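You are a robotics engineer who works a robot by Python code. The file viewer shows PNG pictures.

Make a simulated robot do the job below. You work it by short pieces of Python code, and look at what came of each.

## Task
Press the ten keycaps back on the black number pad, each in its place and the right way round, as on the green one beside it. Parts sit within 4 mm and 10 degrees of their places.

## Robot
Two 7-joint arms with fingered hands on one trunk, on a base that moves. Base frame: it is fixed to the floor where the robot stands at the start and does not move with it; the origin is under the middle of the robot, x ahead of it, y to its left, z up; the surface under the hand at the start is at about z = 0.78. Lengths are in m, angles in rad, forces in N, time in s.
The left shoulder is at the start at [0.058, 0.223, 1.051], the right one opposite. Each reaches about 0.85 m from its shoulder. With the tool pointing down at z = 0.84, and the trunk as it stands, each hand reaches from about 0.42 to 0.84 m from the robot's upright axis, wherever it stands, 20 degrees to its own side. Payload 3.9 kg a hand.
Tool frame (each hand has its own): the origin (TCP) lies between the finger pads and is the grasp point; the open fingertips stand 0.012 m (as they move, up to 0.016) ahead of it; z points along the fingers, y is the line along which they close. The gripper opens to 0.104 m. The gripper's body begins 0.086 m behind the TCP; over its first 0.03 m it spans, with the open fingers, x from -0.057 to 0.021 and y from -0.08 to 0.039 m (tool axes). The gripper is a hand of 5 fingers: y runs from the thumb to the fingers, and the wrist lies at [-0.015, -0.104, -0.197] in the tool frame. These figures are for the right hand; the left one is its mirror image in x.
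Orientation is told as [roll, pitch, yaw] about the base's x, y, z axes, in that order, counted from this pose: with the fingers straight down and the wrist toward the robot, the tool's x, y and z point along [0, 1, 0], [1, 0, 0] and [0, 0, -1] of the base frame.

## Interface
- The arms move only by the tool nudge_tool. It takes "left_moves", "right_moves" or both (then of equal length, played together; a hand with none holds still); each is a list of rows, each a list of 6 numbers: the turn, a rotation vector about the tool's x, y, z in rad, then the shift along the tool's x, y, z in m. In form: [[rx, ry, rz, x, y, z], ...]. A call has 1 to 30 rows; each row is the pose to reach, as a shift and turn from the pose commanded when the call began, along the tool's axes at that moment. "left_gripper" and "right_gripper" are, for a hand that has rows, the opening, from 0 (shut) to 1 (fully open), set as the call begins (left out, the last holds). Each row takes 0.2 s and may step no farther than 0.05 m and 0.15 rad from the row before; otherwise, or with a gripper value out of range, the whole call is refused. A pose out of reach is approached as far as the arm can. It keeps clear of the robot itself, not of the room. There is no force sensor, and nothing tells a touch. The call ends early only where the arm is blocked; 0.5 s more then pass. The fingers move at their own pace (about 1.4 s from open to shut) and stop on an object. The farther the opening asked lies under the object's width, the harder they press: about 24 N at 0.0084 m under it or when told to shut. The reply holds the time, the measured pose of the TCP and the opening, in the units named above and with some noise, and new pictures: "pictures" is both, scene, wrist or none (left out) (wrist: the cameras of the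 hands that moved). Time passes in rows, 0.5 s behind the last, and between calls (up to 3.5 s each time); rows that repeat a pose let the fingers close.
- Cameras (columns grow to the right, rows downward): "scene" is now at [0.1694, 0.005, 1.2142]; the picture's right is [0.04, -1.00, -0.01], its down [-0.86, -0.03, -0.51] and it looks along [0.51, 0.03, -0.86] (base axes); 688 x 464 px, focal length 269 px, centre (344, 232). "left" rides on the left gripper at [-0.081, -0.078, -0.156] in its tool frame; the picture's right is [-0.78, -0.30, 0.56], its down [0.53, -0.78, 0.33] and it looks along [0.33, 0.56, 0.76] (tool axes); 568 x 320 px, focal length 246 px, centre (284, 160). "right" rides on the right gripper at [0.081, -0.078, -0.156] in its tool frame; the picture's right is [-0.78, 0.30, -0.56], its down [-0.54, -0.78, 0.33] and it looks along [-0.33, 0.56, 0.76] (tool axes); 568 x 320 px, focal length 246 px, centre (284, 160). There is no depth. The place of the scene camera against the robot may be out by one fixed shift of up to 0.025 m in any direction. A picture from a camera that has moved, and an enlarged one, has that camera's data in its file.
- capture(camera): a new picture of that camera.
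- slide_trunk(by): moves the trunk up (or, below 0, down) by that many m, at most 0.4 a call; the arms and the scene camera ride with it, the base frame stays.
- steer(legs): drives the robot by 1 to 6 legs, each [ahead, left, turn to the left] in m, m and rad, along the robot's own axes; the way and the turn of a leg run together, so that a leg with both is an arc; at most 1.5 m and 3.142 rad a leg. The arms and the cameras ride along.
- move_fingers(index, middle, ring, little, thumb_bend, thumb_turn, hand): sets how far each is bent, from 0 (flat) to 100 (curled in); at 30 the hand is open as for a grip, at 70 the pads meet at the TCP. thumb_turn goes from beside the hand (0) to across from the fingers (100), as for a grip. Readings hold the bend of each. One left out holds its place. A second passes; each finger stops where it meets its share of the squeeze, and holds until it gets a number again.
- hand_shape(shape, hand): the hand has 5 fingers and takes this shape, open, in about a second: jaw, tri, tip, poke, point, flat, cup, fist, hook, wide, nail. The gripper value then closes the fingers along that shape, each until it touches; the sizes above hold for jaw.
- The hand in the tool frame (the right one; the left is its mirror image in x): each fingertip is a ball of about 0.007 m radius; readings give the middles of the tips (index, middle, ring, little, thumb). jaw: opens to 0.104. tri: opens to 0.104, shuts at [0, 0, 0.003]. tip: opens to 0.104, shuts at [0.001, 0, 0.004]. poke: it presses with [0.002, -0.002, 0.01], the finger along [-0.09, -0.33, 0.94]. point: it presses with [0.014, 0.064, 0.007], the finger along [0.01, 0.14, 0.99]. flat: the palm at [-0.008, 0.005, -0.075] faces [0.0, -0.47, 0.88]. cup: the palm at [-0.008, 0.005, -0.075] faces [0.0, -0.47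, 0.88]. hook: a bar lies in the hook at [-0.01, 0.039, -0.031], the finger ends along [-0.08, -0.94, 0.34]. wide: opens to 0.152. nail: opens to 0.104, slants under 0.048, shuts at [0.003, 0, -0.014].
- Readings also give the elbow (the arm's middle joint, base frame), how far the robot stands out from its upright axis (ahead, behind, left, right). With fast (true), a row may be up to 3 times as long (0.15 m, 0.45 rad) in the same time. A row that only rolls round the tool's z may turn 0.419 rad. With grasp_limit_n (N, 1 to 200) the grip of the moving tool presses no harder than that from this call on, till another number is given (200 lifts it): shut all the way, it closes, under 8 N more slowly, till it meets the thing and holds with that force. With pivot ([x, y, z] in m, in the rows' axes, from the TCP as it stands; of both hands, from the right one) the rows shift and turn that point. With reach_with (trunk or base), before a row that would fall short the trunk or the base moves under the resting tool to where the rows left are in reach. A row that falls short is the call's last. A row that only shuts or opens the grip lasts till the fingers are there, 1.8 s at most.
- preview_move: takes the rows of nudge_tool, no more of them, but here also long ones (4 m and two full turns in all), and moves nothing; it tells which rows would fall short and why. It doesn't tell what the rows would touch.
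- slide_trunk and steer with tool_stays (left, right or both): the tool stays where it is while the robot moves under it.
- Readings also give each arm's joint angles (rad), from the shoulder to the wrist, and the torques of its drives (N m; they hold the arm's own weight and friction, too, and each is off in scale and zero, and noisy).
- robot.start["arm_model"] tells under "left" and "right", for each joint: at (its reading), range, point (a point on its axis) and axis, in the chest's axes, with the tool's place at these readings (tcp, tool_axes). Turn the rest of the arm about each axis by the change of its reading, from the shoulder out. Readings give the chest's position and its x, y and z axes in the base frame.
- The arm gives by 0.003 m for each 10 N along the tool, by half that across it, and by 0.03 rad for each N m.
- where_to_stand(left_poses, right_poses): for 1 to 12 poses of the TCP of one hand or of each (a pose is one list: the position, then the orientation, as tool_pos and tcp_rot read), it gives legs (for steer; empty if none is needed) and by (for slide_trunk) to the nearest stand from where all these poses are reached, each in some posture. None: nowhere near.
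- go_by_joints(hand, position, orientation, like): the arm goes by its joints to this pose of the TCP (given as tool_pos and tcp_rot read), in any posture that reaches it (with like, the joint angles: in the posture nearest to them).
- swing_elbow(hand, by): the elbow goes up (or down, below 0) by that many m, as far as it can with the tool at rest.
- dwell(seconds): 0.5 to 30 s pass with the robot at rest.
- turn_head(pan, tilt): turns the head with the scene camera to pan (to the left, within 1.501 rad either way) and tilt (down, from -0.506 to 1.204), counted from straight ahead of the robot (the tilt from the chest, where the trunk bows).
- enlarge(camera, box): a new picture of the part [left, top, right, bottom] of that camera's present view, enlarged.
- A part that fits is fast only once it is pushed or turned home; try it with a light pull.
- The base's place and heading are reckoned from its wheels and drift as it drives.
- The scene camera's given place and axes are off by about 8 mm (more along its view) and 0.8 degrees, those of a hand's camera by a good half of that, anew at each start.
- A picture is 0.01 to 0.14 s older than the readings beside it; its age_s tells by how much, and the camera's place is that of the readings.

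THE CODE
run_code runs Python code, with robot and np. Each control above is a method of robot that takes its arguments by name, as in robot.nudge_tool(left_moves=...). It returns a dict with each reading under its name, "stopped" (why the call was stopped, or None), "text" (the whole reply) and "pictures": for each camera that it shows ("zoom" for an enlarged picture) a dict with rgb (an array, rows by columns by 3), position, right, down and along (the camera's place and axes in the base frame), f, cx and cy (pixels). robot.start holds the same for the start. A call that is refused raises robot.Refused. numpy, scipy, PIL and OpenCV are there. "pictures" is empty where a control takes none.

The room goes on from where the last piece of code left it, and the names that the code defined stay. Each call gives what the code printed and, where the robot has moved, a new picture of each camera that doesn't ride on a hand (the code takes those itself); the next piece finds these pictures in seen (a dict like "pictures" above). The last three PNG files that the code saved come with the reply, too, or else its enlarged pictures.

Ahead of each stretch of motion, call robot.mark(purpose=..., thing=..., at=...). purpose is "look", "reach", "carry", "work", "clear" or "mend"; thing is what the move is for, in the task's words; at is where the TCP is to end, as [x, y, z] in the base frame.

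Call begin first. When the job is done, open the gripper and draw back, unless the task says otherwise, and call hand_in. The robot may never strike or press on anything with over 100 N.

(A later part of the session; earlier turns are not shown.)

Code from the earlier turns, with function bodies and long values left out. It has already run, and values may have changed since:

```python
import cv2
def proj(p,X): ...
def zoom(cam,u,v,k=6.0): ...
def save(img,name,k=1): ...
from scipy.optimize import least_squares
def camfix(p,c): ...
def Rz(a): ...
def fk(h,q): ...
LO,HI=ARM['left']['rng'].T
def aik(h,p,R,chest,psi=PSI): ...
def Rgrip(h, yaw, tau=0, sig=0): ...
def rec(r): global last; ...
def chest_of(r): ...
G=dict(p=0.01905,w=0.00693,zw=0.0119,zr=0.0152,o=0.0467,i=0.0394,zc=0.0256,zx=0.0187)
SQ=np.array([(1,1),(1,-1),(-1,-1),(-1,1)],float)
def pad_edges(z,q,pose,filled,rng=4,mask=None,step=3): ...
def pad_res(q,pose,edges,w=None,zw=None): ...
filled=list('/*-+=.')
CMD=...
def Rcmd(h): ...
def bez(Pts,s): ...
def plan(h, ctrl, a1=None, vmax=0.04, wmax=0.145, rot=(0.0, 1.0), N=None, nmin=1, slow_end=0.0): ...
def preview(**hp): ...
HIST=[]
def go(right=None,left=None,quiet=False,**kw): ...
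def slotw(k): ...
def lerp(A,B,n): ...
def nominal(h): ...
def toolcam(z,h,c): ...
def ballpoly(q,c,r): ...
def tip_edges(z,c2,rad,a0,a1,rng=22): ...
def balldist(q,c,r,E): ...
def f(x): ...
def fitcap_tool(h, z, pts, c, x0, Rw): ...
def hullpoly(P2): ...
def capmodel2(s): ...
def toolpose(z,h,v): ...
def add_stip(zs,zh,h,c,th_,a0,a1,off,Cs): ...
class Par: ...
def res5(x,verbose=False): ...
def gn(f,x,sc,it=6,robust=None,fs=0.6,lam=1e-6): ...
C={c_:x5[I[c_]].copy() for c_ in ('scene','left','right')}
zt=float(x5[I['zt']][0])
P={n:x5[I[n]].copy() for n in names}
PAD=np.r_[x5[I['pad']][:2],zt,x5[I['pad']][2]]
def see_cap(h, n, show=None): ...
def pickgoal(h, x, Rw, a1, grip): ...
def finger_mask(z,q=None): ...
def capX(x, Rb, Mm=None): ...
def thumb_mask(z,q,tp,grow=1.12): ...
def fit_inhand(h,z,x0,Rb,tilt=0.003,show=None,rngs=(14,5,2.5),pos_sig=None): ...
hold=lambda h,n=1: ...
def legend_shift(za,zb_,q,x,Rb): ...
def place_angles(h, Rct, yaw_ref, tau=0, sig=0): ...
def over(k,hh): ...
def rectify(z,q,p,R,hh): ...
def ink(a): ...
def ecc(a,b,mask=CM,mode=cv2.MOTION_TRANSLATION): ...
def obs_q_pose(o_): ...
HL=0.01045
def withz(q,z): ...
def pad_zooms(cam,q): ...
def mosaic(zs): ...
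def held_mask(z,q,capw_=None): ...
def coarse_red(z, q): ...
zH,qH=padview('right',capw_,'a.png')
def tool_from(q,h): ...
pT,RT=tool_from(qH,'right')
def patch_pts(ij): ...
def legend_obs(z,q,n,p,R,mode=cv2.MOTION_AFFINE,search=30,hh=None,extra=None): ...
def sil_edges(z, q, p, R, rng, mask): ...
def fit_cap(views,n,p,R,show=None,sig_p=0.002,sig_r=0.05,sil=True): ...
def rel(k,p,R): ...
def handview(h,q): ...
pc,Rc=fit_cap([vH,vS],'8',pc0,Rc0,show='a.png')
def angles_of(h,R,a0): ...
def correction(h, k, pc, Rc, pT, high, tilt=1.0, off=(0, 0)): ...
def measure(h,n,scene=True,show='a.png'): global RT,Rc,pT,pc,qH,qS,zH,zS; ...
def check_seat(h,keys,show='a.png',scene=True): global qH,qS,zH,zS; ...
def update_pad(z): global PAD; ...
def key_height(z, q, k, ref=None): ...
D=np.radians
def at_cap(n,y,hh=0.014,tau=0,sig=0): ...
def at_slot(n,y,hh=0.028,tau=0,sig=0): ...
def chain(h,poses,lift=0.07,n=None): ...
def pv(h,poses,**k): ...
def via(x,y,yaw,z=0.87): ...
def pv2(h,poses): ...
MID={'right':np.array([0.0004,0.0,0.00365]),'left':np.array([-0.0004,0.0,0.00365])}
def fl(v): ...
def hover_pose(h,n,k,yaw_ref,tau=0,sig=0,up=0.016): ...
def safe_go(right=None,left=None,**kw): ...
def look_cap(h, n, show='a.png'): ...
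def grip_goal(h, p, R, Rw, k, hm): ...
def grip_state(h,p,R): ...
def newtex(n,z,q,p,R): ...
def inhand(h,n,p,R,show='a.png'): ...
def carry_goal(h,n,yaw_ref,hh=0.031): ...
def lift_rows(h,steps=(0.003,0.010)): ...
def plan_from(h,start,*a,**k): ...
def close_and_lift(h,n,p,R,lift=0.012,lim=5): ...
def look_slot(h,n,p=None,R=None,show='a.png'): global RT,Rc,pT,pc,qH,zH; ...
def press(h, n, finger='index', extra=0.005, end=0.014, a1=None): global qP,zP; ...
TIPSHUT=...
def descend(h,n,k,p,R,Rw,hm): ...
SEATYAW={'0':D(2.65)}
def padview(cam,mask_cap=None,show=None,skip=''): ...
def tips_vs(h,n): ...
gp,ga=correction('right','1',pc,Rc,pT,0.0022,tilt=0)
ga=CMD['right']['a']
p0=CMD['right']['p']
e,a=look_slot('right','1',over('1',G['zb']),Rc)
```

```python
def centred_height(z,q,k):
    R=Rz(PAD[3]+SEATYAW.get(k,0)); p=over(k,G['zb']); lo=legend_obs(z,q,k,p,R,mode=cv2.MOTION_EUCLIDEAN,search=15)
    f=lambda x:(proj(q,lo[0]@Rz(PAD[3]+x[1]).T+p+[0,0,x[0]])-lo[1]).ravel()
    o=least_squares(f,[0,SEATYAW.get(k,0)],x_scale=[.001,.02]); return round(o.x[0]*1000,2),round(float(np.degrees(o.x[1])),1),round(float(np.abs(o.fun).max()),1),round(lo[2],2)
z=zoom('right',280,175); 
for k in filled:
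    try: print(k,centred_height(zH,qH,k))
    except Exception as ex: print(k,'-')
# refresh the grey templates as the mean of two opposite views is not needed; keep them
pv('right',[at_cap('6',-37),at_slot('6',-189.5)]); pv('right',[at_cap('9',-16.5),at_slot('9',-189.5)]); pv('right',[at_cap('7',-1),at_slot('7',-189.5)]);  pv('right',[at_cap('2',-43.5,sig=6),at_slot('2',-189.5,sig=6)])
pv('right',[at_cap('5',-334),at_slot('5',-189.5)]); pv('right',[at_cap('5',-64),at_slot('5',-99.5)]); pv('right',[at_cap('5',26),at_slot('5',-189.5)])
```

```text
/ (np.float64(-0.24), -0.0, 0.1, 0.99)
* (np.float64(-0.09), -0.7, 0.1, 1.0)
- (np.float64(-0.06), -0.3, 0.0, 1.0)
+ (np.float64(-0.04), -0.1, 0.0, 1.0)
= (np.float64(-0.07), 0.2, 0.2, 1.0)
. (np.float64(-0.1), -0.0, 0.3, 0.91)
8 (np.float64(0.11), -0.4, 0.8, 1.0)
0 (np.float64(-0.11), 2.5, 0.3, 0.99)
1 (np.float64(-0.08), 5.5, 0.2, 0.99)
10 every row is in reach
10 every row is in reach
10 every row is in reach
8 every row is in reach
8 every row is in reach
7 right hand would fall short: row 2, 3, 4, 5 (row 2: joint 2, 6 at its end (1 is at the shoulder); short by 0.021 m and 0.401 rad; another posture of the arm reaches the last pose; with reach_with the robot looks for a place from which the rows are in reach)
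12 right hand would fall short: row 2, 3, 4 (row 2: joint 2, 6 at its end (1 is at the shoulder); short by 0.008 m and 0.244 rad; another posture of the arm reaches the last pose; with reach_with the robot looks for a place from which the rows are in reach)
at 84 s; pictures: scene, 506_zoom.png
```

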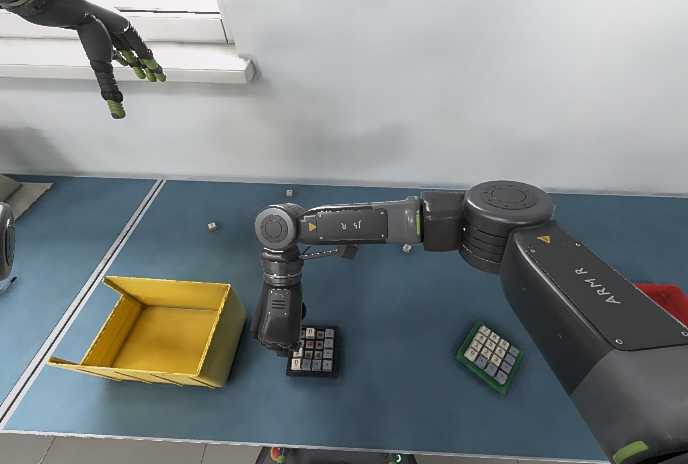

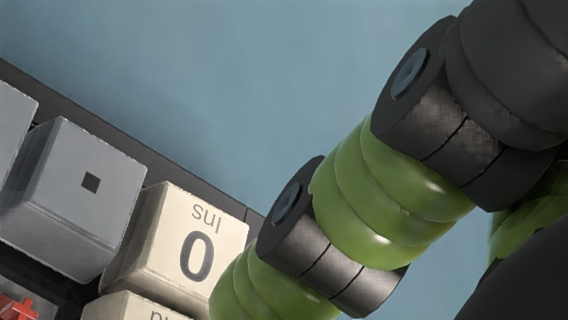

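```python
def pvb(poses,park=None,lift=0.09):
    c=chain('left',poses,lift=lift); park=park or at_cap('2',-43.5,hh=0.06)
    rr=lerp((CMD['right']['p']+[0,0,.03],CMD['right']['a']),park,3); rr=rr+[park]*(len(c)-3)
    t=preview(left=c,right=rr); print(len(c),' / '.join(l[:420] for l in t.split('\n') if 'fingertips' not in l))
pvb([at_cap('4',-2.4),at_slot('4',80.5)])
pvb([at_cap('4',-2.4,tau=-15),at_slot('4',80.5,tau=-15)])
pvb([at_cap('4',-2.4,tau=15),at_slot('4',80.5,tau=15)])
pvb([at_cap('4',-92.4),at_slot('4',-9.5)])
pvb([at_cap('4',-92.4,tau=20),at_slot('4',-9.5,tau=20)])
pvb([at_cap('3',-63.2,sig=6),at_slot('3',-99.5,sig=6)])
ch=chest_of(last)
for nm,p_,y in (('cap4',np.r_[P['4'][:2],.795],-2.4),('slot4',over('4',.03),80.5),('cap3',np.r_[P['3'][:2],.795],-63.2),('slot3',over('3',.03),-99.5)):
    Q,El,Ec=aik('left',p_,Rgrip('left',D(y)),ch,np.radians(np.arange(15,136,20.)))
    print(nm,y); print(np.c_[np.arange(15,136,20),Q[0].round(2),El.round(2)])
```

```text
6 left hand would fall short: row 5, 6 (row 5: joint 6, 7 at its end (1 is at the shoulder); short by 0.092 m and 0.314 rad; another posture of the arm reaches the last pose; with reach_with the robot looks for a place from which the rows are in reach)
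6 left hand would fall short: row 5, 6 (row 5: joint 6, 7 at its end (1 is at the shoulder); short by 0.121 m and 0.401 rad; another posture of the arm reaches the last pose; with reach_with the robot looks for a place from which the rows are in reach)
6 every row is in reach
6 left hand would fall short: row 2, 3, 5, 6 (row 2: the arm is stretched; short by 0.05 m and 0.209 rad; another posture of the arm reaches the last pose; with reach_with the robot looks for a place from which the rows are in reach)
6 every row is in reach
6 every row is in reach
cap4 -2.4
[[ 15.     0.91   0.04  -0.29   0.86   0.03  -1.09   0.36   0.42   0.37   0.97]
 [ 35.     0.97   0.16  -0.62   0.86   0.27  -1.07   0.52   0.43   0.41   0.99]
 [ 55.     1.08   0.26  -0.96   0.86   0.5   -1.01   0.69   0.45   0.43   1.01]
 [ 75.     1.21   0.32  -1.32   0.86   0.73  -0.92   0.83   0.46   0.45   1.05]
 [ 95.     1.35   0.33  -1.69   0.86   0.97  -0.81   0.96   0.47   0.45   1.09]
 [115.     1.49   0.29  -2.05   0.86   1.2   -0.68   1.07   0.48   0.43   1.12]
 [135.     1.61   0.2   -2.4    0.86   1.47  -0.53   1.13   0.49   0.41   1.15]]
slot4 80.5
[[ 15.     0.3   -0.01  -0.95   2.01  -0.41  -2.65   2.13   0.25   0.38   0.86]
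 [ 35.     0.55   0.13  -1.17   2.01   0.35  -2.66   2.8    0.33   0.41   0.89]
 [ 55.     0.83   0.21  -1.42   2.01   0.91  -2.48  -3.03   0.39   0.42   0.94]
 [ 75.     1.12   0.21  -1.69   2.01   1.23  -2.21  -2.82   0.45   0.41   1.01]
 [ 95.     1.39   0.14  -1.94   2.01   1.44  -1.91  -2.74   0.48   0.39   1.09]
 [115.     1.65   0.01  -2.16   2.01   1.61  -1.61  -2.73   0.48   0.34   1.17]
 [135.     1.87  -0.17  -2.35   2.01   1.78  -1.31  -2.77   0.46   0.29   1.24]]
cap3 -63.2
[[ 15.     0.68   0.42   0.11   1.1    0.87  -1.56  -1.16   0.37   0.51   0.94]
 [ 35.     0.69   0.6   -0.2    1.1    1.16  -1.4   -1.06   0.37   0.56   0.96]
 [ 55.     0.77   0.76  -0.55   1.1    1.44  -1.21  -1.01   0.37   0.6    1.  ]
 [ 75.     0.95   0.89  -0.99   1.1    1.73  -1.03  -1.01   0.38   0.62   1.04]
 [ 95.     1.22   0.94  -1.51   1.1    2.07  -0.85  -1.09   0.39   0.63   1.09]
 [115.     1.51   0.91  -2.04   1.1    2.49  -0.71  -1.26   0.41   0.62   1.14]
 [135.     1.72   0.8   -2.49   1.1    3.01  -0.63  -1.54   0.43   0.59   1.18]]
slot3 -99.5
[[ 15.     0.05   0.23  -0.45   2.3    0.78  -1.76  -0.75   0.19   0.47   0.85]
 [ 35.     0.22   0.49  -0.68   2.3    0.91  -1.51  -0.54   0.25   0.54   0.88]
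 [ 55.     0.49   0.69  -1.     2.3    0.99  -1.24  -0.34   0.31   0.58   0.94]
 [ 75.     0.89   0.8   -1.43   2.3    1.02  -0.97  -0.15   0.37   0.6    1.01]
 [ 95.     1.32   0.77  -1.91   2.3    0.98  -0.69   0.09   0.43   0.58   1.09]
 [115.     1.66   0.61  -2.3    2.3    0.75  -0.43   0.49   0.46   0.54   1.17]
 [135.     1.89   0.38  -2.57   2.3    0.04  -0.29   1.37   0.47   0.47   1.24]]
at 84 s; pictures: scene
```

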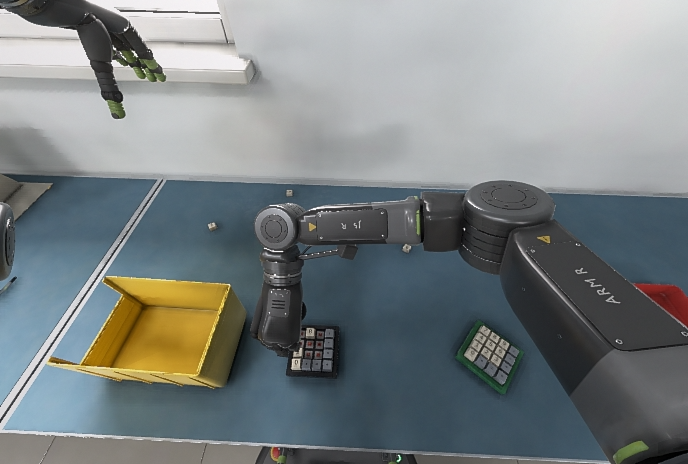

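```python
def best(h,p_,a,br,ch):
    r=aik(h,p_,Rgrip(h,*a),ch,np.radians(np.arange(20,126,5.)))
    if r is None: return None
    Q,El,Ec=r; Q=Q[br]; m=np.minimum(Q-LO,HI-Q); m[:,3]=np.minimum(Q[:,3]-0.35,HI[3]-Q[:,3]); m=m.min(1); i=m.argmax(); return round(m[i],2),20+5*int(i),Q[i].round(2)
for yk,yp in ((-2.4,80.5),(-92.4,-9.5)):
    for t in (10,15,20,25,30,35):
        print(yk,t,best('left',np.r_[P['4'][:2],.795],[D(yk),D(t),0],0,ch),best('left',over('4',.03),[D(yp),D(t),0],0,ch))
for t in (0,-10,-15,-20): print('5',t,best('right',np.r_[P['5'][:2],.795],[D(26),D(t),0],1,ch),best('right',over('5',.03),[D(170.5),D(t),0],1,ch))
print({n:P[n][:2] for n in '2345679'})
```

```text
-2.4 10 (np.float64(0.43), 25, array([ 0.98,  0.04, -0.49,  0.78, -0.02, -1.13,  0.46])) (np.float64(0.08), 100, array([ 1.46,  0.15, -1.97,  1.93,  1.59, -1.82, -2.92]))
-2.4 15 (np.float64(0.38), 25, array([ 1.  ,  0.  , -0.51,  0.73, -0.11, -1.14,  0.46])) (np.float64(-0.01), 95, array([ 1.39,  0.18, -1.89,  1.88,  1.59, -1.9 , -3.01]))
-2.4 20 (np.float64(0.31), 20, array([ 1.01, -0.06, -0.44,  0.66, -0.26, -1.14,  0.44])) (np.float64(-0.09), 125, array([ 1.73, -0.01, -2.26,  1.82,  1.94, -1.49,  3.09]))
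-2.4 25 (np.float64(0.22), 20, array([ 1.04, -0.1 , -0.45,  0.57, -0.35, -1.14,  0.46])) (np.float64(0.02), 125, array([ 1.72, -0.  , -2.26,  1.76,  1.99, -1.52,  2.98]))
-2.4 30 (np.float64(0.1), 20, array([ 1.08, -0.15, -0.46,  0.45, -0.44, -1.12,  0.49])) (np.float64(0.12), 125, array([ 1.7 , -0.  , -2.27,  1.7 ,  2.05, -1.55,  2.88]))
-2.4 35 (np.float64(-0.17), 20, array([ 1.19, -0.22, -0.45,  0.18, -0.55, -1.04,  0.57])) (np.float64(0.22), 125, array([ 1.67, -0.01, -2.27,  1.63,  2.1 , -1.59,  2.78]))
-92.4 10 None (np.float64(0.11), 95, array([ 1.37,  0.28, -2.12,  2.4 ,  0.53, -1.89,  2.17]))
-92.4 15 None (np.float64(0.16), 105, array([ 1.5 ,  0.13, -2.21,  2.36,  0.71, -1.84,  2.29]))
-92.4 20 (np.float64(-0.08), 20, array([ 1.19,  0.12, -0.32,  0.27,  1.03, -1.11, -1.82])) (np.float64(0.2), 115, array([ 1.62, -0.02, -2.29,  2.31,  0.88, -1.77,  2.38]))
-92.4 25 (np.float64(0.22), 20, array([ 1.04,  0.16, -0.3 ,  0.57,  0.99, -1.11, -1.74])) (np.float64(0.25), 120, array([ 1.67, -0.13, -2.32,  2.26,  1.  , -1.73,  2.38]))
-92.4 30 (np.float64(0.38), 20, array([ 0.94,  0.18, -0.28,  0.73,  0.97, -1.07, -1.74])) (np.float64(0.23), 120, array([ 1.65, -0.17, -2.31,  2.2 ,  1.07, -1.77,  2.34]))
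-92.4 35 (np.float64(0.5), 20, array([ 0.87,  0.19, -0.27,  0.85,  0.96, -1.02, -1.75])) (np.float64(0.18), 120, array([ 1.64, -0.22, -2.31,  2.15,  1.13, -1.81,  2.29]))
5 0 (np.float64(0.3), 100, array([ 1.43, -0.09, -2.01,  1.82, -2.56,  1.18, -1.5 ])) (np.float64(0.47), 80, array([ 1.23,  0.06, -1.63,  1.53, -1.31,  1.53,  1.46]))
5 -10 (np.float64(0.27), 115, array([ 1.6 , -0.09, -2.17,  1.85, -2.59,  0.88, -1.2 ])) (np.float64(0.35), 85, array([ 1.28, -0.05, -1.71,  1.41, -1.25,  1.61,  1.53]))
5 -15 (np.float64(0.23), 100, array([ 1.42,  0.06, -2.01,  1.85, -2.63,  0.9 , -1.39])) (np.float64(0.3), 85, array([ 1.27, -0.1 , -1.72,  1.34, -1.25,  1.67,  1.56]))
5 -20 (np.float64(0.22), 85, array([ 1.21,  0.17, -1.82,  1.85, -2.64,  0.9 , -1.61])) (np.float64(0.24), 85, array([ 1.26, -0.16, -1.73,  1.27, -1.25,  1.74,  1.6 ]))
{'2': array([ 0.7126, -0.0707]), '3': array([0.7015, 0.4564]), '4': array([0.8075, 0.253 ]), '5': array([0.4384, 0.3012]), '6': array([ 0.5743, -0.0424]), '7': array([0.5934, 0.0932]), '9': array([ 0.5694, -0.2377])}
at 84 s; pictures: none, as the robot has not moved
```

```python
hp_,ha=hover_pose('right','6',2,-37,sig=3); p0=CMD['right']['p']
ps=plan('right',[p0+[0.03,-0.06,0.06],np.array([0.52,0.03,0.88]),hp_+[0,0.0,0.07],hp_],ha,rot=(0.1,0.92)); print(len(ps))
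robot.mark(purpose='reach',thing='keycap 6',at=fl(np.r_[P['6'][:2],zt+0.013]))
r=safe_go(right=ps,right_gripper=0.30)
p,R,Rw,z,q=look_cap('right','6'); grip_state('right',p,R); newtex('6',z,q,p,R)
zS=zoom('scene',314,351); update_pad(zS); save(zS['rgb'],'b.png',1.2)
p,R,Rw,e=descend('right','6',2,p,R,Rw,0.0094)
```

```text
22
right t 89.0 rows 22 cmd [ 0.5779 -0.0429  0.8093] [-37.1   0.    3. ] err mm [-2.5 -0.8  2.1] mrad [-7.  9. -5.] gap 0.0319 tips [0.0, 0.0232, 0.0047] [0.0003, -0.0246, 0.0033] 
   q [1.686, 0.447, -2.222, 1.791, -2.351, 1.264, -0.979] chest [0.0847, 0.1961, 1.1724]
in tool mm [ 0.59 -2.8  31.08] turn deg (cap axes) [0.01 0.01 0.13] n 171 med 0.1
  expected [ 0.7 -3.2 30.9] legend cc 0.997
  pads middle in cap axes mm [-1.46 -0.09 27.54]
pad moved mm [ 0.01 -0.01] deg -0.01 med 0.12
right t 90.1 rows 4 cmd [ 0.5766 -0.0421  0.7912] [-36.7   0.    3. ] err mm [-2.6 -0.8  2.5] mrad [-6.  9. -2.] gap 0.0319 tips [0.0, 0.0232, 0.0047] [0.0003, -0.0246, 0.0033] 
   q [1.648, 0.435, -2.234, 1.768, -2.388, 1.248, -0.963] chest [0.0847, 0.196, 1.1724]
in tool mm [ 0.85 -0.35 13.67] turn deg (cap axes) [-0.03  0.02  0.08] n 193 med 0.09
  expected [ 0.7 -0.7 13.3] legend cc 0.998
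  pads middle in cap axes mm [ 0.13  0.34 10.03]
at 90 s; pictures: scene, b.png, a.png
```

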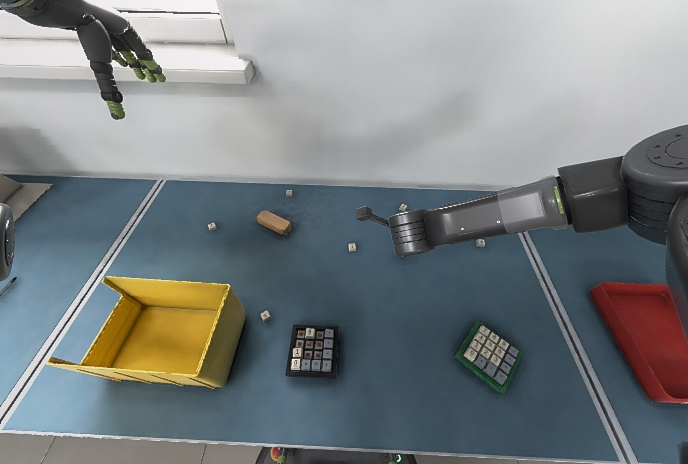

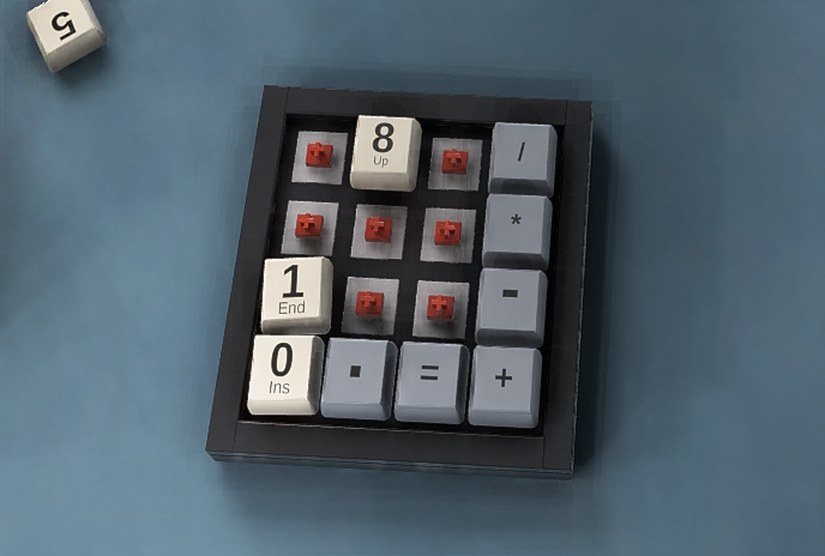

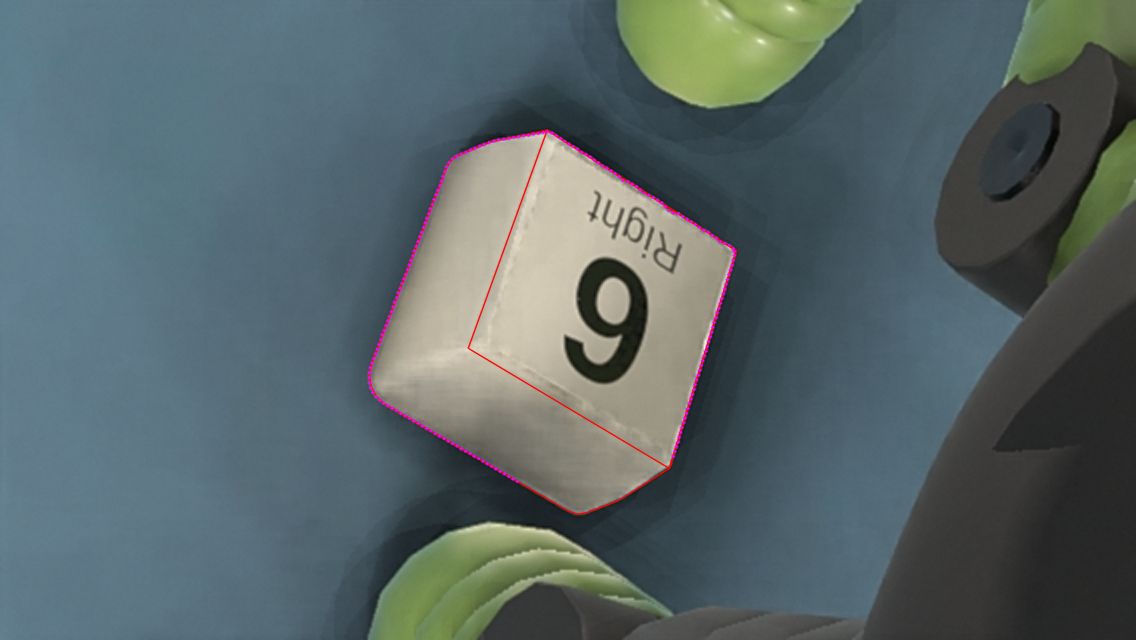

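```python
def held_ok(h,p,p2): return np.linalg.norm(p2-p)<0.0025
robot.mark(purpose='carry',thing='keycap 6',at=fl(over('6',G['zb']+0.016)))
p2,R2=close_and_lift('right','6',p,R)
if held_ok('right',p,p2):
    tg,aP=carry_goal('right','6',-189,hh=0.030); aP[0]-=D(2); p0=CMD['right']['p']
    ps=plan('right',[p0+[0.0,0.0,0.06],np.array([0.48,0.05,0.86]),tg+[0.0,-0.0,0.055],tg],aP,rot=(0.03,0.85),vmax=0.036); print(len(ps),np.degrees(aP))
    r=safe_go(right=ps)
    e,a=measure('right','6',scene=False); tips_vs('right','6')
```

```text
closed: gap 0.008 [0.001, 0.0118, 0.0043] [-0.0004, -0.0138, 0.0022] [65.0, 97.0, 99.0, 100.0, 66.0, 100.0]
  legend cc [0.987] px err [np.float64(0.08)] edges [80]
  in tool [ 1.21 -1.1  13.67] turned deg [-0.  -0.1  1.1] lean [ 0.1 -0. ]
  pads middle in cap axes mm [-0.58  0.71 10.07]
lifted: gap 0.008 [0.001, 0.0118, 0.0043] [-0.0004, -0.0138, 0.0022] [65.0, 99.0, 100.0, 100.0, 66.0, 100.0]
  legend cc [0.987] px err [np.float64(0.09)] edges [80]
  in tool [ 1.28 -1.15 13.89] turned deg [ 0.2 -0.7 -0.6] lean [ 0.8 -0.2]
  pads middle in cap axes mm [-0.51  0.82 10.29]
22 [-191.9055    0.        3.    ]
right t 98.0 rows 22 cmd [0.3681 0.1928 0.8231] [-191.9    0.     3. ] err mm [-1.  -1.4  1.8] mrad [-5.  7. -4.] gap 0.0079 tips [0.001, 0.0118, 0.0043] [-0.0004, -0.0138, 0.0022] 
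   q [1.459, 0.091, -1.885, 1.571, -1.002, 1.325, 1.367] chest [0.0851, 0.1974, 1.1728]
right pad view: n 166 med 0.13 legends px {'/': 0.5, '*': 0.2, '-': 0.2, '+': 0.3} corr [-0.3 -1.  -1.  -2.5 -2.4  0.9]
  legend cc [0.98] px err [np.float64(0.27)] edges [83]
  cap 6 vs seat (up,left,high) mm [ 1.52 -2.56 14.95] turn deg [-1.14 -0.66 -0.58]
  in tool [ 1.69 -1.43 14.07] tool-cmd mm [-3.   -1.89  2.48] tool-reading [-1.98 -0.45  0.68]
  ball bottoms over the table mm: index 34.8 thumb 34.1 (key tops 26.6); tips x 0.001 -0.0004
at 98 s; pictures: scene, b.png, c.png, a.png
```

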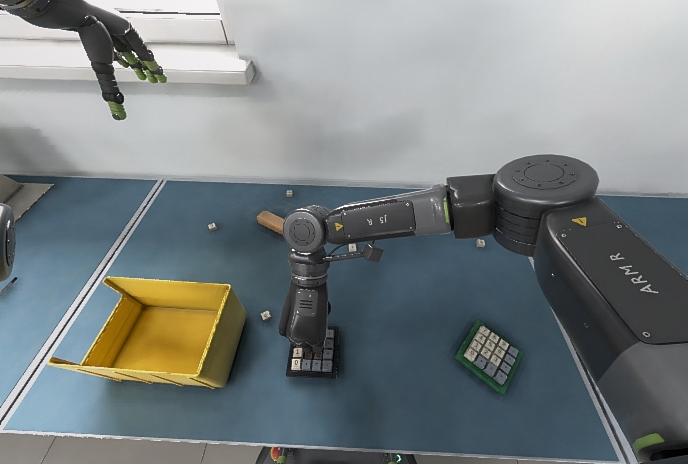

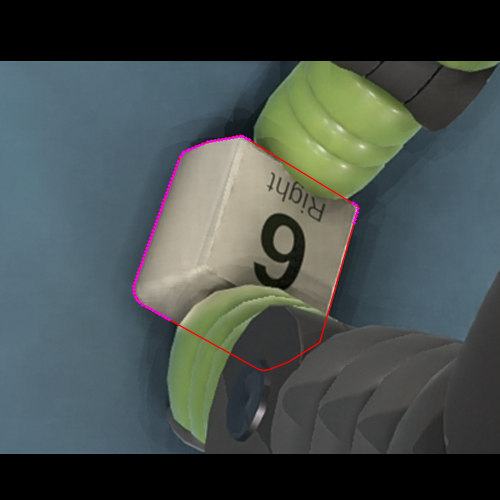

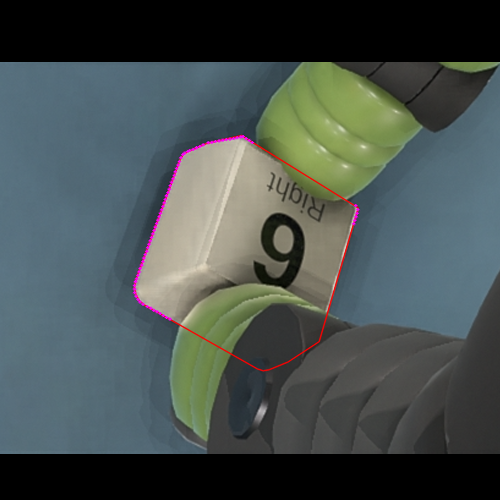

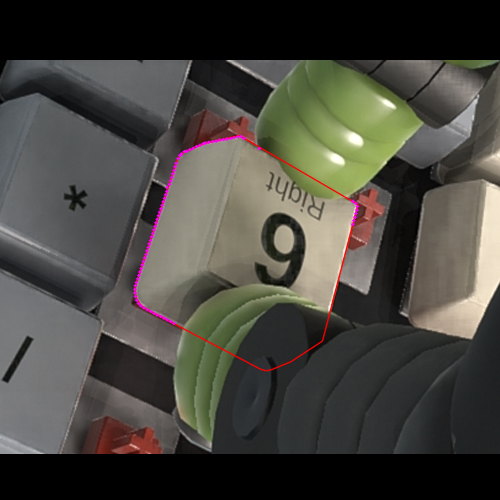

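```python
def lower(h,n,high,tilt=0.0,yawbias=0.0,bias=(0,0),dyaw=True):
    gp,ga=correction(h,n,pc,Rc,pT,high,tilt=tilt,off=bias)
    if not dyaw: ga=CMD[h]['a'].copy()
    ga[0]+=D(yawbias); p0=CMD[h]['p']; a0=CMD[h]['a']; dz=p0[2]-gp[2]
    if dz>0.006: ps=[(np.r_[p0[:2]+(gp-p0)[:2]*0.7,p0[2]-dz*0.12],a0+(ga-a0)*0.7),(np.r_[gp[:2],p0[2]-dz*0.4],ga),(np.r_[gp[:2],p0[2]-dz*0.8],ga),(gp,ga)]
    else: ps=[(np.r_[gp[:2],p0[2]-dz*0.3],ga),(gp,ga)]
    print('step mm',((gp-p0)*1000).round(1),'deg',np.degrees(ga-a0).round(1)); return go(**{h:ps},quiet=True)
lower('right','6',0.0038,tilt=0.7,bias=(0.0002,-0.0002))
e,a=measure('right','6',scene=False); tips_vs('right','6'); save(zH['rgb'],'b.png',1.0)
```

```text
step mm [ -0.8   2.3 -11.1] deg [0.6 0.8 0.5]
right pad view: n 139 med 0.17 legends px {'/': 0.6, '*': 0.3, '-': 0.2, '+': 0.2} corr [-0.3 -0.6 -0.8 -2.6 -3.5 -0.1]
  legend cc [0.966] px err [np.float64(0.52)] edges [43]
  cap 6 vs seat (up,left,high) mm [-0.57  0.1   3.15] turn deg [-0.1   1.11 -2.61]
  in tool [ 1.78 -1.3  14.61] tool-cmd mm [-3.52 -1.41  2.36] tool-reading [-0.35 -1.74  0.24]
  ball bottoms over the table mm: index 24.1 thumb 20.2 (key tops 26.6); tips x 0.001 0.0002
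at 99 s; pictures: scene, a.png, b.png
```

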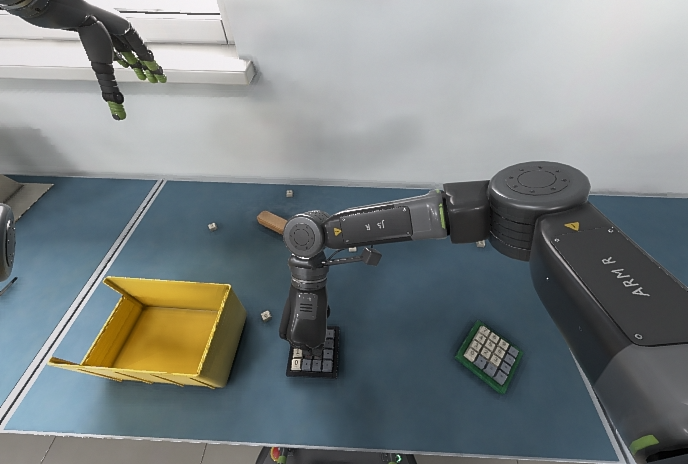

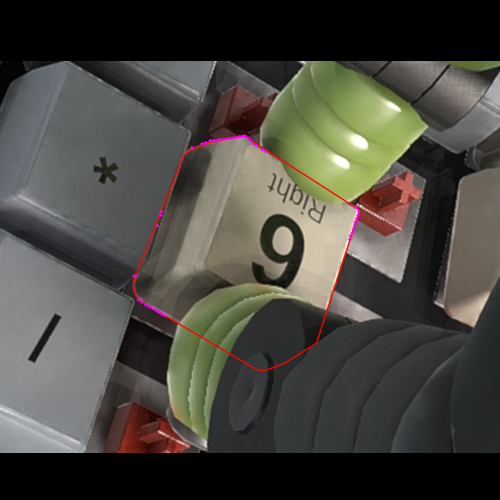

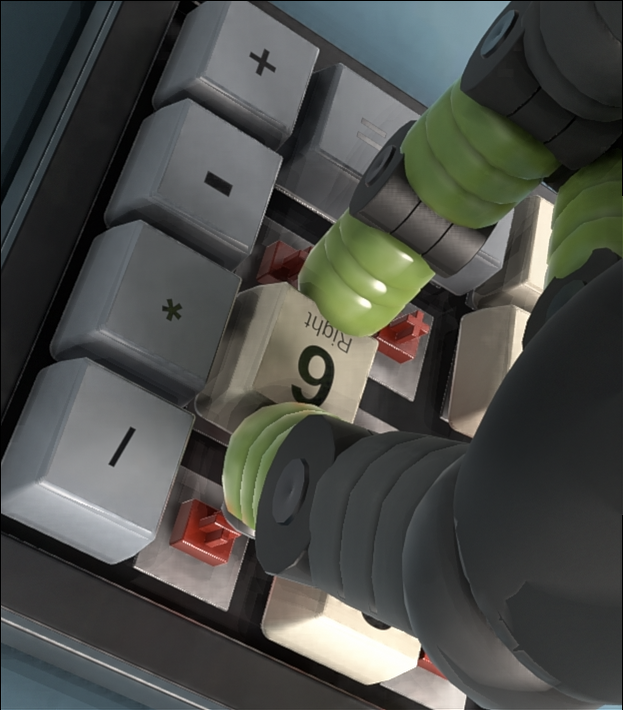

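```python
lower('right','6',0.0018,dyaw=False,bias=(0.0002,-0.0001))
e,a=measure('right','6',scene=False,show='b.png'); tips_vs('right','6')
if np.abs(e[:2]).max()<0.0008 and e[2]<0.0035:
    r=go(right=hold('right',1),right_gripper=0.21,quiet=True)
    e,a=look_slot('right','6',pc,Rc)
```

```text
step mm [ 0.6 -0.3 -1.3] deg [0. 0. 0.]
right pad view: n 140 med 0.17 legends px {'/': 0.6, '*': 0.3, '-': 0.2, '+': 0.2} corr [-0.2  0.1 -0.9 -2.  -2.4  0.4]
  legend cc [0.967] px err [np.float64(0.46)] edges [37]
  cap 6 vs seat (up,left,high) mm [0.09 0.07 2.13] turn deg [ 0.25  0.99 -2.74]
  in tool [ 1.57 -1.04 14.93] tool-cmd mm [-3.29 -1.49  2.98] tool-reading [-0.37  0.16  1.02]
  ball bottoms over the table mm: index 23.4 thumb 19.5 (key tops 26.6); tips x 0.001 0.0002
right pad view: n 164 med 0.19 legends px {'/': 0.6, '*': 0.3, '-': 0.2, '+': 0.2} corr [-0.  -0.  -0.9 -2.1 -3.2  0.7]
  legend cc [0.997] px err [np.float64(0.1)] edges [74]
  cap 6 vs seat (up,left,high) mm [ 0.41 -0.23  1.62] turn deg [-0.31 -0.55 -2.77]
  if centred along the ray: [0.08 0.09 0.96]
at 101 s; pictures: scene, b.png, a.png
```

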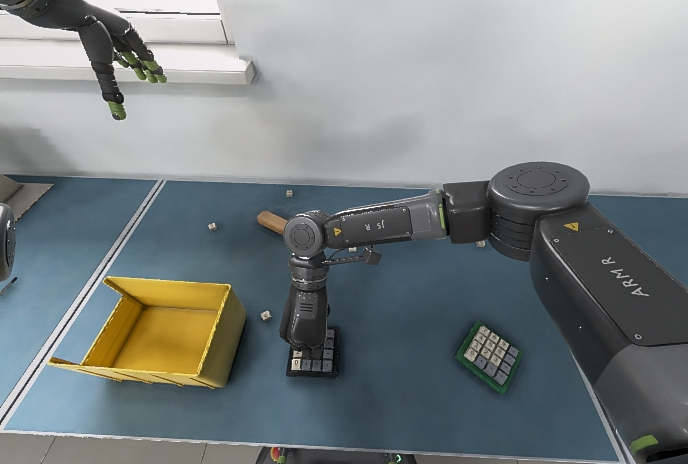

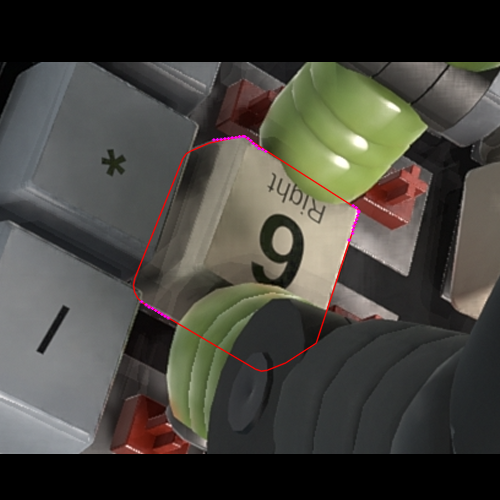

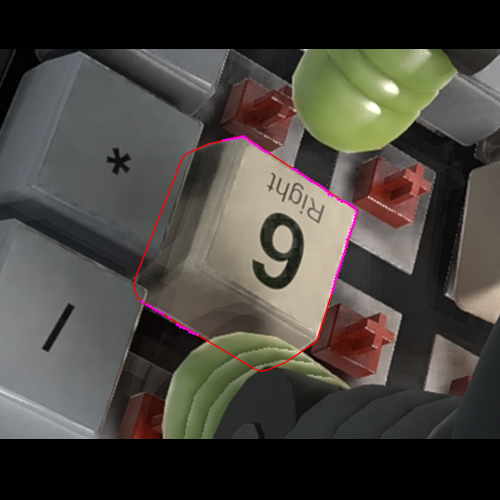

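```python
TIPSHUT['right']['index']=np.array([0.0025,0.0037,0.0042]); TIPSHUT['left']['index']=np.array([-0.0025,0.0037,0.0042])
press('right','6',end=0.022,extra=0.0045)
e,a=look_slot('right','6',over('6',G['zb']),Rc); filled.append('6'); SEATYAW['6']=a[2]; print(centred_height(zH,qH,'6'))
```

```text
right t 104.6 rows 5 cmd [0.3719 0.1949 0.8075] [-191.3    0.8    3.5] err mm [-4.   0.4  7.5] mrad [-6. 10.  1.] gap 0.0001 tips [0.0023, 0.0027, 0.0044] [-0.0002, -0.0073, 0.0028] 
   q [1.431, 0.079, -1.888, 1.529, -1.005, 1.333, 1.321] chest [0.0847, 0.1963, 1.1735]
right pad view: n 164 med 0.19 legends px {'/': 0.8, '*': 0.6, '-': 0.7, '+': 0.9} corr [ 0.7 -0.1 -1.5 -3.8 -2.9  1.7]
  pressing: tip over the bottomed top (up,left,high) mm [-0.3 -0.2 -0.1] arm gave mm 4.6 [13.65, -1.63, 2.97, 0.7, -0.81, -0.61, -0.22]
right pad view: n 204 med 0.15 legends px {'/': 0.5, '*': 0.2, '-': 0.2, '+': 0.3, '=': 0.5, '8': 0.6} corr [-0.3 -0.1 -1.  -1.  -2.7  0.5]
  legend cc [0.999] px err [np.float64(0.02)] edges [90]
  cap 6 vs seat (up,left,high) mm [ 0.11 -0.16  0.25] turn deg [-0.17 -0.21 -2.36]
  if centred along the ray: [-0.03 -0.03 -0.05]
(np.float64(-0.0), -2.3, 0.2, 1.0)
at 110 s; pictures: scene, c.png, a.png
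```

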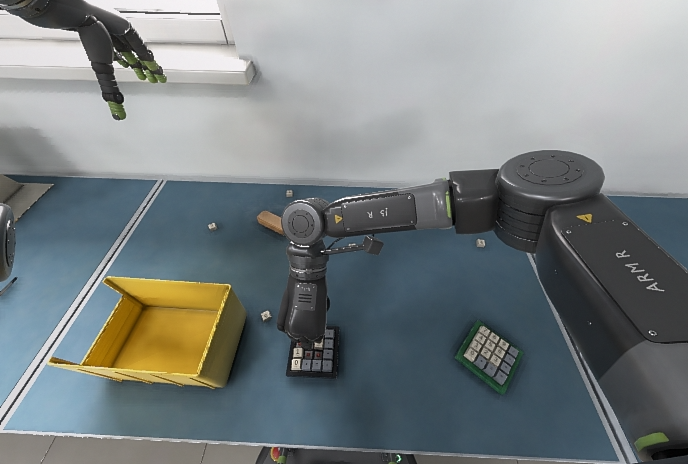

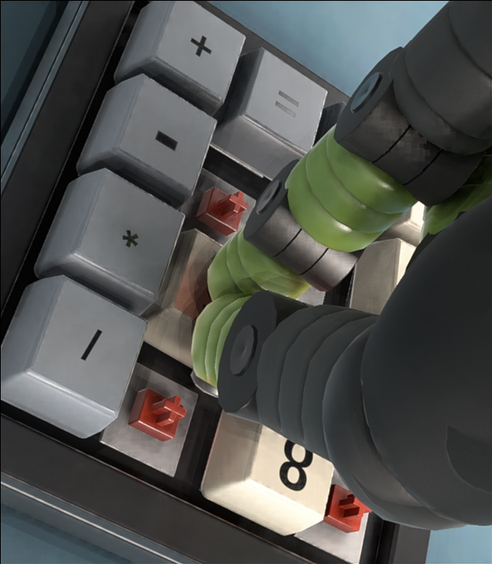

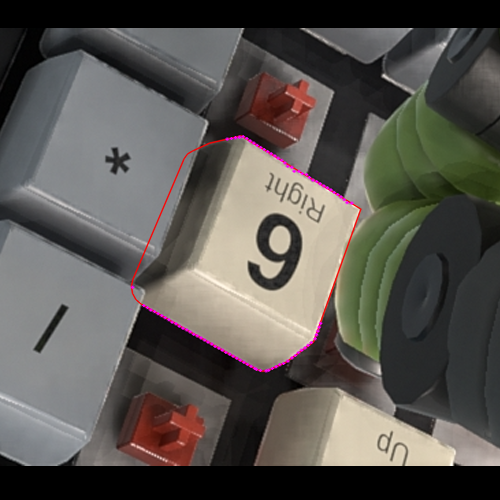

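```python
hp_,ha=hover_pose('right','9',2,-17,sig=6); p0=CMD['right']['p']
ps=plan('right',[p0+[0.03,-0.06,0.06],np.array([0.52,-0.06,0.88]),hp_+[0,0.0,0.07],hp_],ha,rot=(0.08,0.92)); print(len(ps))
robot.mark(purpose='reach',thing='keycap 9',at=fl(np.r_[P['9'][:2],zt+0.013]))
r=safe_go(right=ps,right_gripper=0.28)
p,R,Rw,z,q=look_cap('right','9'); grip_state('right',p,R); newtex('9',z,q,p,R)
zS=zoom('scene',314,351); update_pad(zS); save(zS['rgb'],'b.png',1.2)
p,R,Rw,e=descend('right','9',2,p,R,Rw,0.0095)
```

```text
24
right t 116.1 rows 24 cmd [ 0.573  -0.2383  0.8093] [-16.5   0.    6. ] err mm [-3.6 -2.1  3.7] mrad [-3.  6. -1.] gap 0.0285 tips [-0.0001, 0.0221, 0.0039] [-0.0006, -0.0219, 0.0029] 
   q [1.604, 1.058, -2.121, 1.731, -2.592, 0.691, -1.679] chest [0.0854, 0.1954, 1.1712]
in tool mm [ 2.14 -2.89 32.38] turn deg (cap axes) [-0.02 -0.01  0.07] n 176 med 0.11
  expected [ 2.7 -4.  32.4] legend cc 0.995
  pads middle in cap axes mm [-0.    1.59 28.88]
pad moved mm [ 0.04 -0.05] deg -0.01 med 0.11
right t 117.1 rows 4 cmd [ 0.5734 -0.2368  0.7899] [-16.4   0.    6. ] err mm [-2.8 -0.8  5.6] mrad [-3.  6. -4.] gap 0.0288 tips [-0.0001, 0.0221, 0.0039] [-0.0012, -0.0224, 0.0028] 
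   q [1.548, 1.031, -2.107, 1.695, -2.639, 0.674, -1.635] chest [0.0828, 0.1951, 1.1723]
in tool mm [-0.19 -1.59 15.04] turn deg (cap axes) [-0.02  0.03  0.04] n 174 med 0.13
  expected [-0.4 -2.6 14.9] legend cc 0.996
  pads middle in cap axes mm [-0.45 -0.65 11.49]
at 117 s; pictures: scene, b.png, a.png
```

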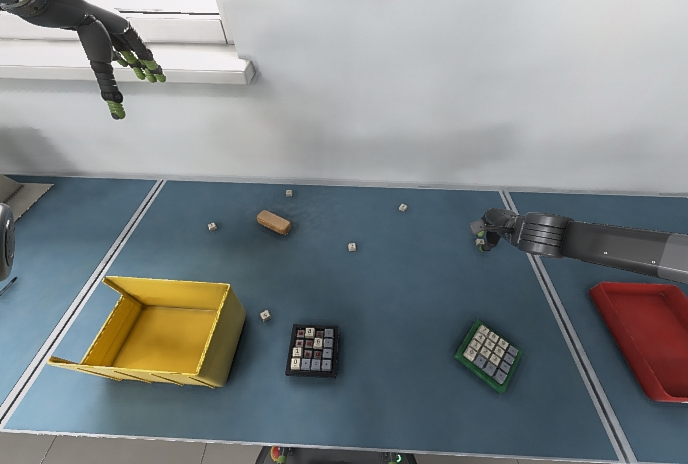

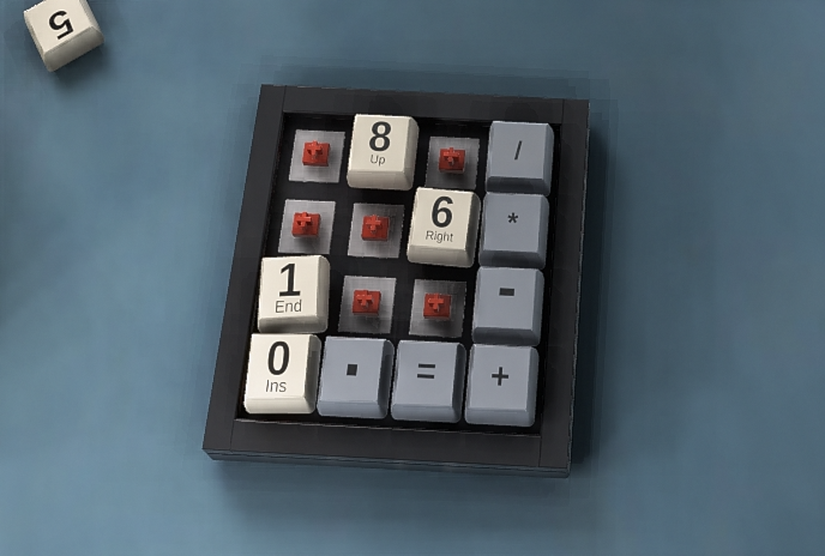

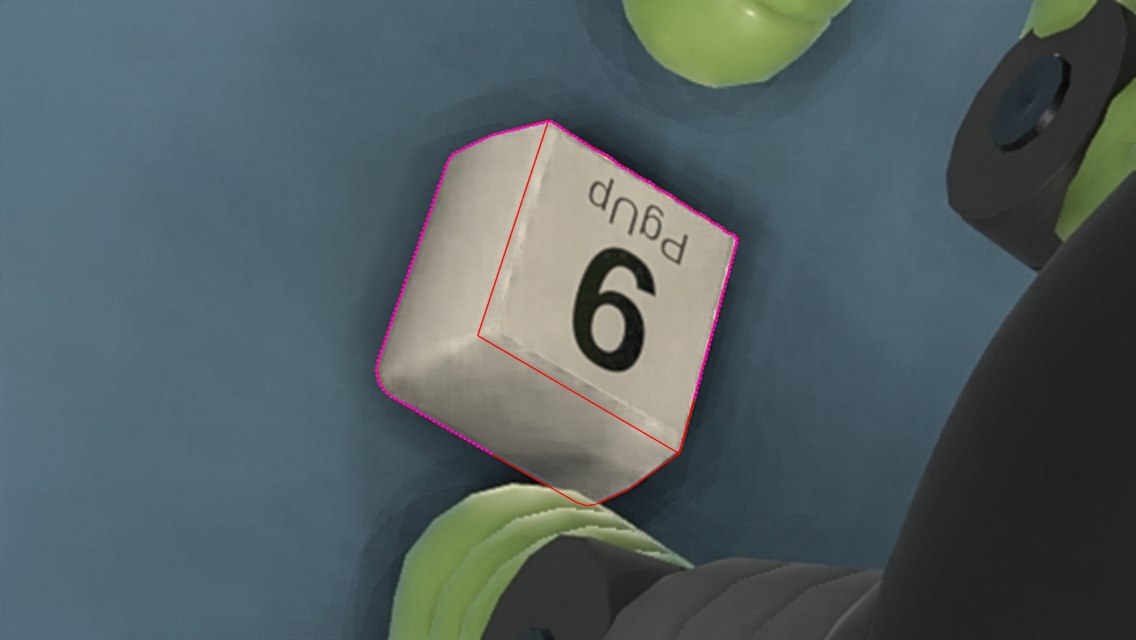

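```python
def force_est(h,la,lb):
    ch=chest_of(lb); t,R_,pts,axs=fk(h,np.array(lb[h+'_joint angles'])); J=np.cross(axs,t-pts)@ch[1].T
    d=np.array(la[h+'_joint torques'])-np.array(lb[h+'_joint torques']); w=np.array([1,1,1,1.5,3,3,3.])
    return np.linalg.lstsq(J*w[:,None],d*w,rcond=None)[0].round(1), (J[:,2]*w**2@d/((J[:,2]*w)@(J[:,2]*w))).round(1)
la,lb=HIST[-2][2],HIST[-1][2]; print(la['right_joint torques'],lb['right_joint torques'],force_est('right',la,lb))
for i in range(1,len(HIST)):
    if HIST[i][1]['p'][2]<0.793 and HIST[i-1][1]['p'][2]>0.80: print(HIST[i][1]['p'],np.degrees(HIST[i][1]['a']).round(0),force_est('right',HIST[i-1][2],HIST[i][2]))
save(zoom('right',268,232)['rgb'],'a.png',1.5); save(zoom('scene',482,243)['rgb'],'b.png',1.5)
```

```text
[15.32, 0.56, 5.11, 1.02, -0.62, 0.05, 0.05] [12.64, -0.7, 3.39, 1.0, -0.29, -0.09, -0.02] (array([-3. , -0.7,  7.6]), np.float64(4.9))
[ 0.5384 -0.1754  0.7916] [-85.   0.   0.] (array([-0.9, -0. ,  1.8]), np.float64(1.2))
[ 0.6321 -0.2774  0.7909] [-91.   0.   0.] (array([-0.3,  0.3,  2. ]), np.float64(1.7))
[ 0.6318 -0.2755  0.7907] [-87.   0.   0.] (array([-0.2, -0.3,  2.4]), np.float64(2.4))
[ 0.2416 -0.2524  0.7915] [-237.    0.    6.] (array([-0.4, -0.4,  0. ]), np.float64(-0.3))
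[ 0.5766 -0.0421  0.7912] [-37.   0.   3.] (array([-1. ,  0.8,  2.5]), np.float64(1.3))
[ 0.5734 -0.2368  0.7899] [-16.   0.   6.] (array([-3. , -0.7,  7.6]), np.float64(4.9))
at 117 s; pictures: a.png, b.png
```

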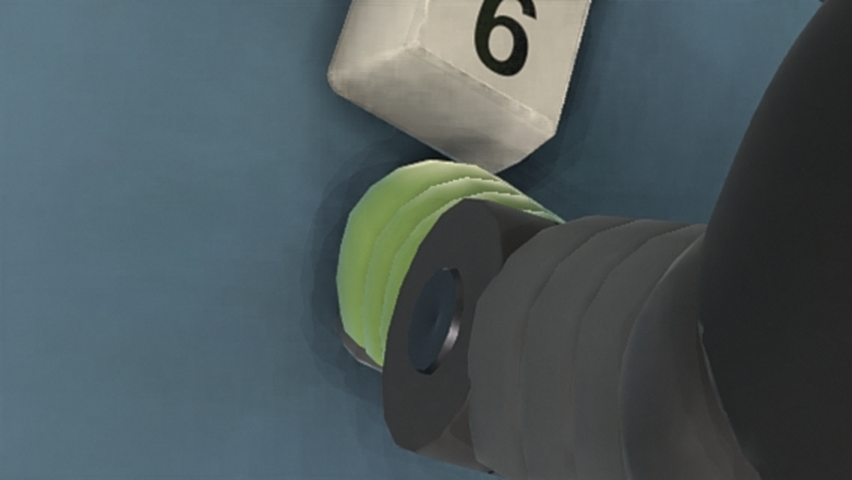

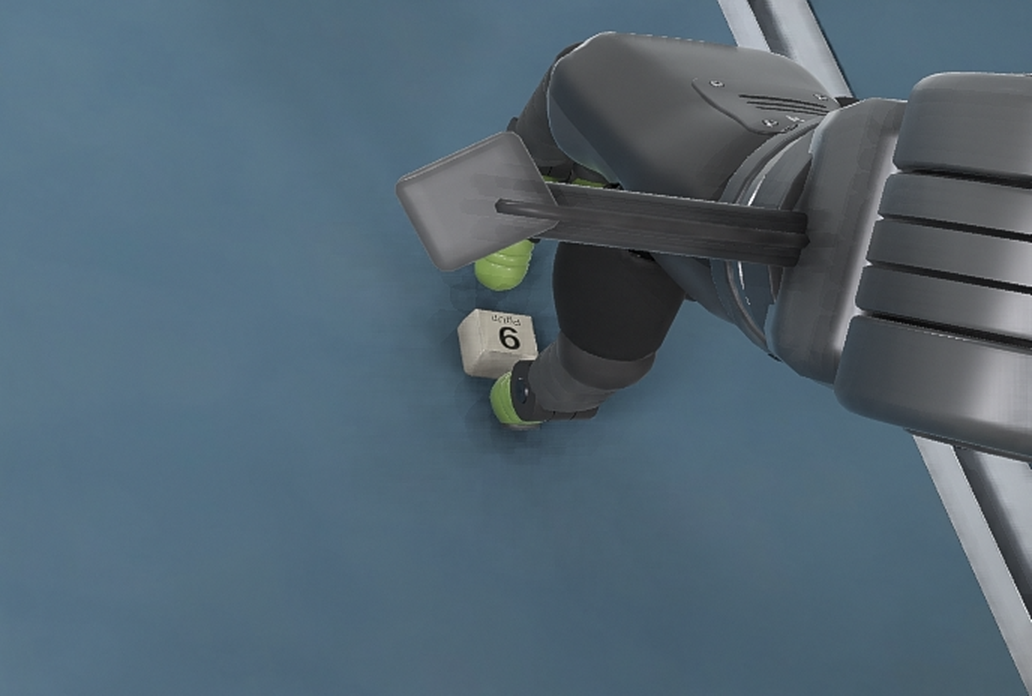

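```python
a1=CMD['right']['a'].copy(); a1[2]=D(3)
m=CMD['right']['p']+Rcmd('right')@MID['right']; gp=m+[0,0,0.0005]-Rgrip('right',*a1)@MID['right']+Rw@R@np.array([0.0003,0.0005,0])
r=go(right=[((gp+CMD['right']['p'])/2,(a1+CMD['right']['a'])/2),(gp,a1)])
p,R,Rw,z,q=look_cap('right','9'); e=grip_state('right',p,R)
if 9.0<e[2]*1000<10.5 and np.abs(e[:2]).max()<0.0016:
    robot.mark(purpose='carry',thing='keycap 9',at=fl(over('9',G['zb']+0.016)))
    p2,R2=close_and_lift('right','9',p,R)
```

```text
right t 118.0 rows 2 cmd [ 0.5732 -0.2372  0.7904] [-16.4   0.    3. ] err mm [-3.5 -1.6  2.3] mrad [-0. 10. -5.] gap 0.0303 tips [-0.0001, 0.0221, 0.0039] [-0.0005, -0.0223, 0.0029] 
   q [1.587, 1.009, -2.14, 1.662, -2.503, 0.658, -1.724] chest [0.0822, 0.1956, 1.172]
in tool mm [ 0.26 -1.21 13.3 ] turn deg (cap axes) [-0.02  0.01 -0.02] n 174 med 0.1
  expected [ 1.  -1.1 12.3] legend cc 0.998
  pads middle in cap axes mm [-0.79 -0.17  9.69]
closed: gap 0.0097 [0.0002, 0.0108, 0.0037] [-0.0006, -0.0163, 0.003] [66.0, 97.0, 100.0, 100.0, 64.0, 100.0]
  legend cc [0.993] px err [np.float64(0.05)] edges [81]
  in tool [-0.25 -2.09 13.41] turned deg [-0.1 -0.2  1.7] lean [-0.  -0.1]
  pads middle in cap axes mm [-1.66 -0.65  9.84]
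lifted: gap 0.0096 [0.0002, 0.0108, 0.0037] [-0.0006, -0.0163, 0.003] [66.0, 99.0, 100.0, 100.0, 64.0, 100.0]
  legend cc [0.994] px err [np.float64(0.06)] edges [81]
  in tool [-0.21 -2.34 13.69] turned deg [ 0.1 -1.  -0.3] lean [ 0.9 -0.2]
  pads middle in cap axes mm [-1.72 -0.58 10.17]
at 121 s; pictures: scene, a.png, b.png, c.png
```

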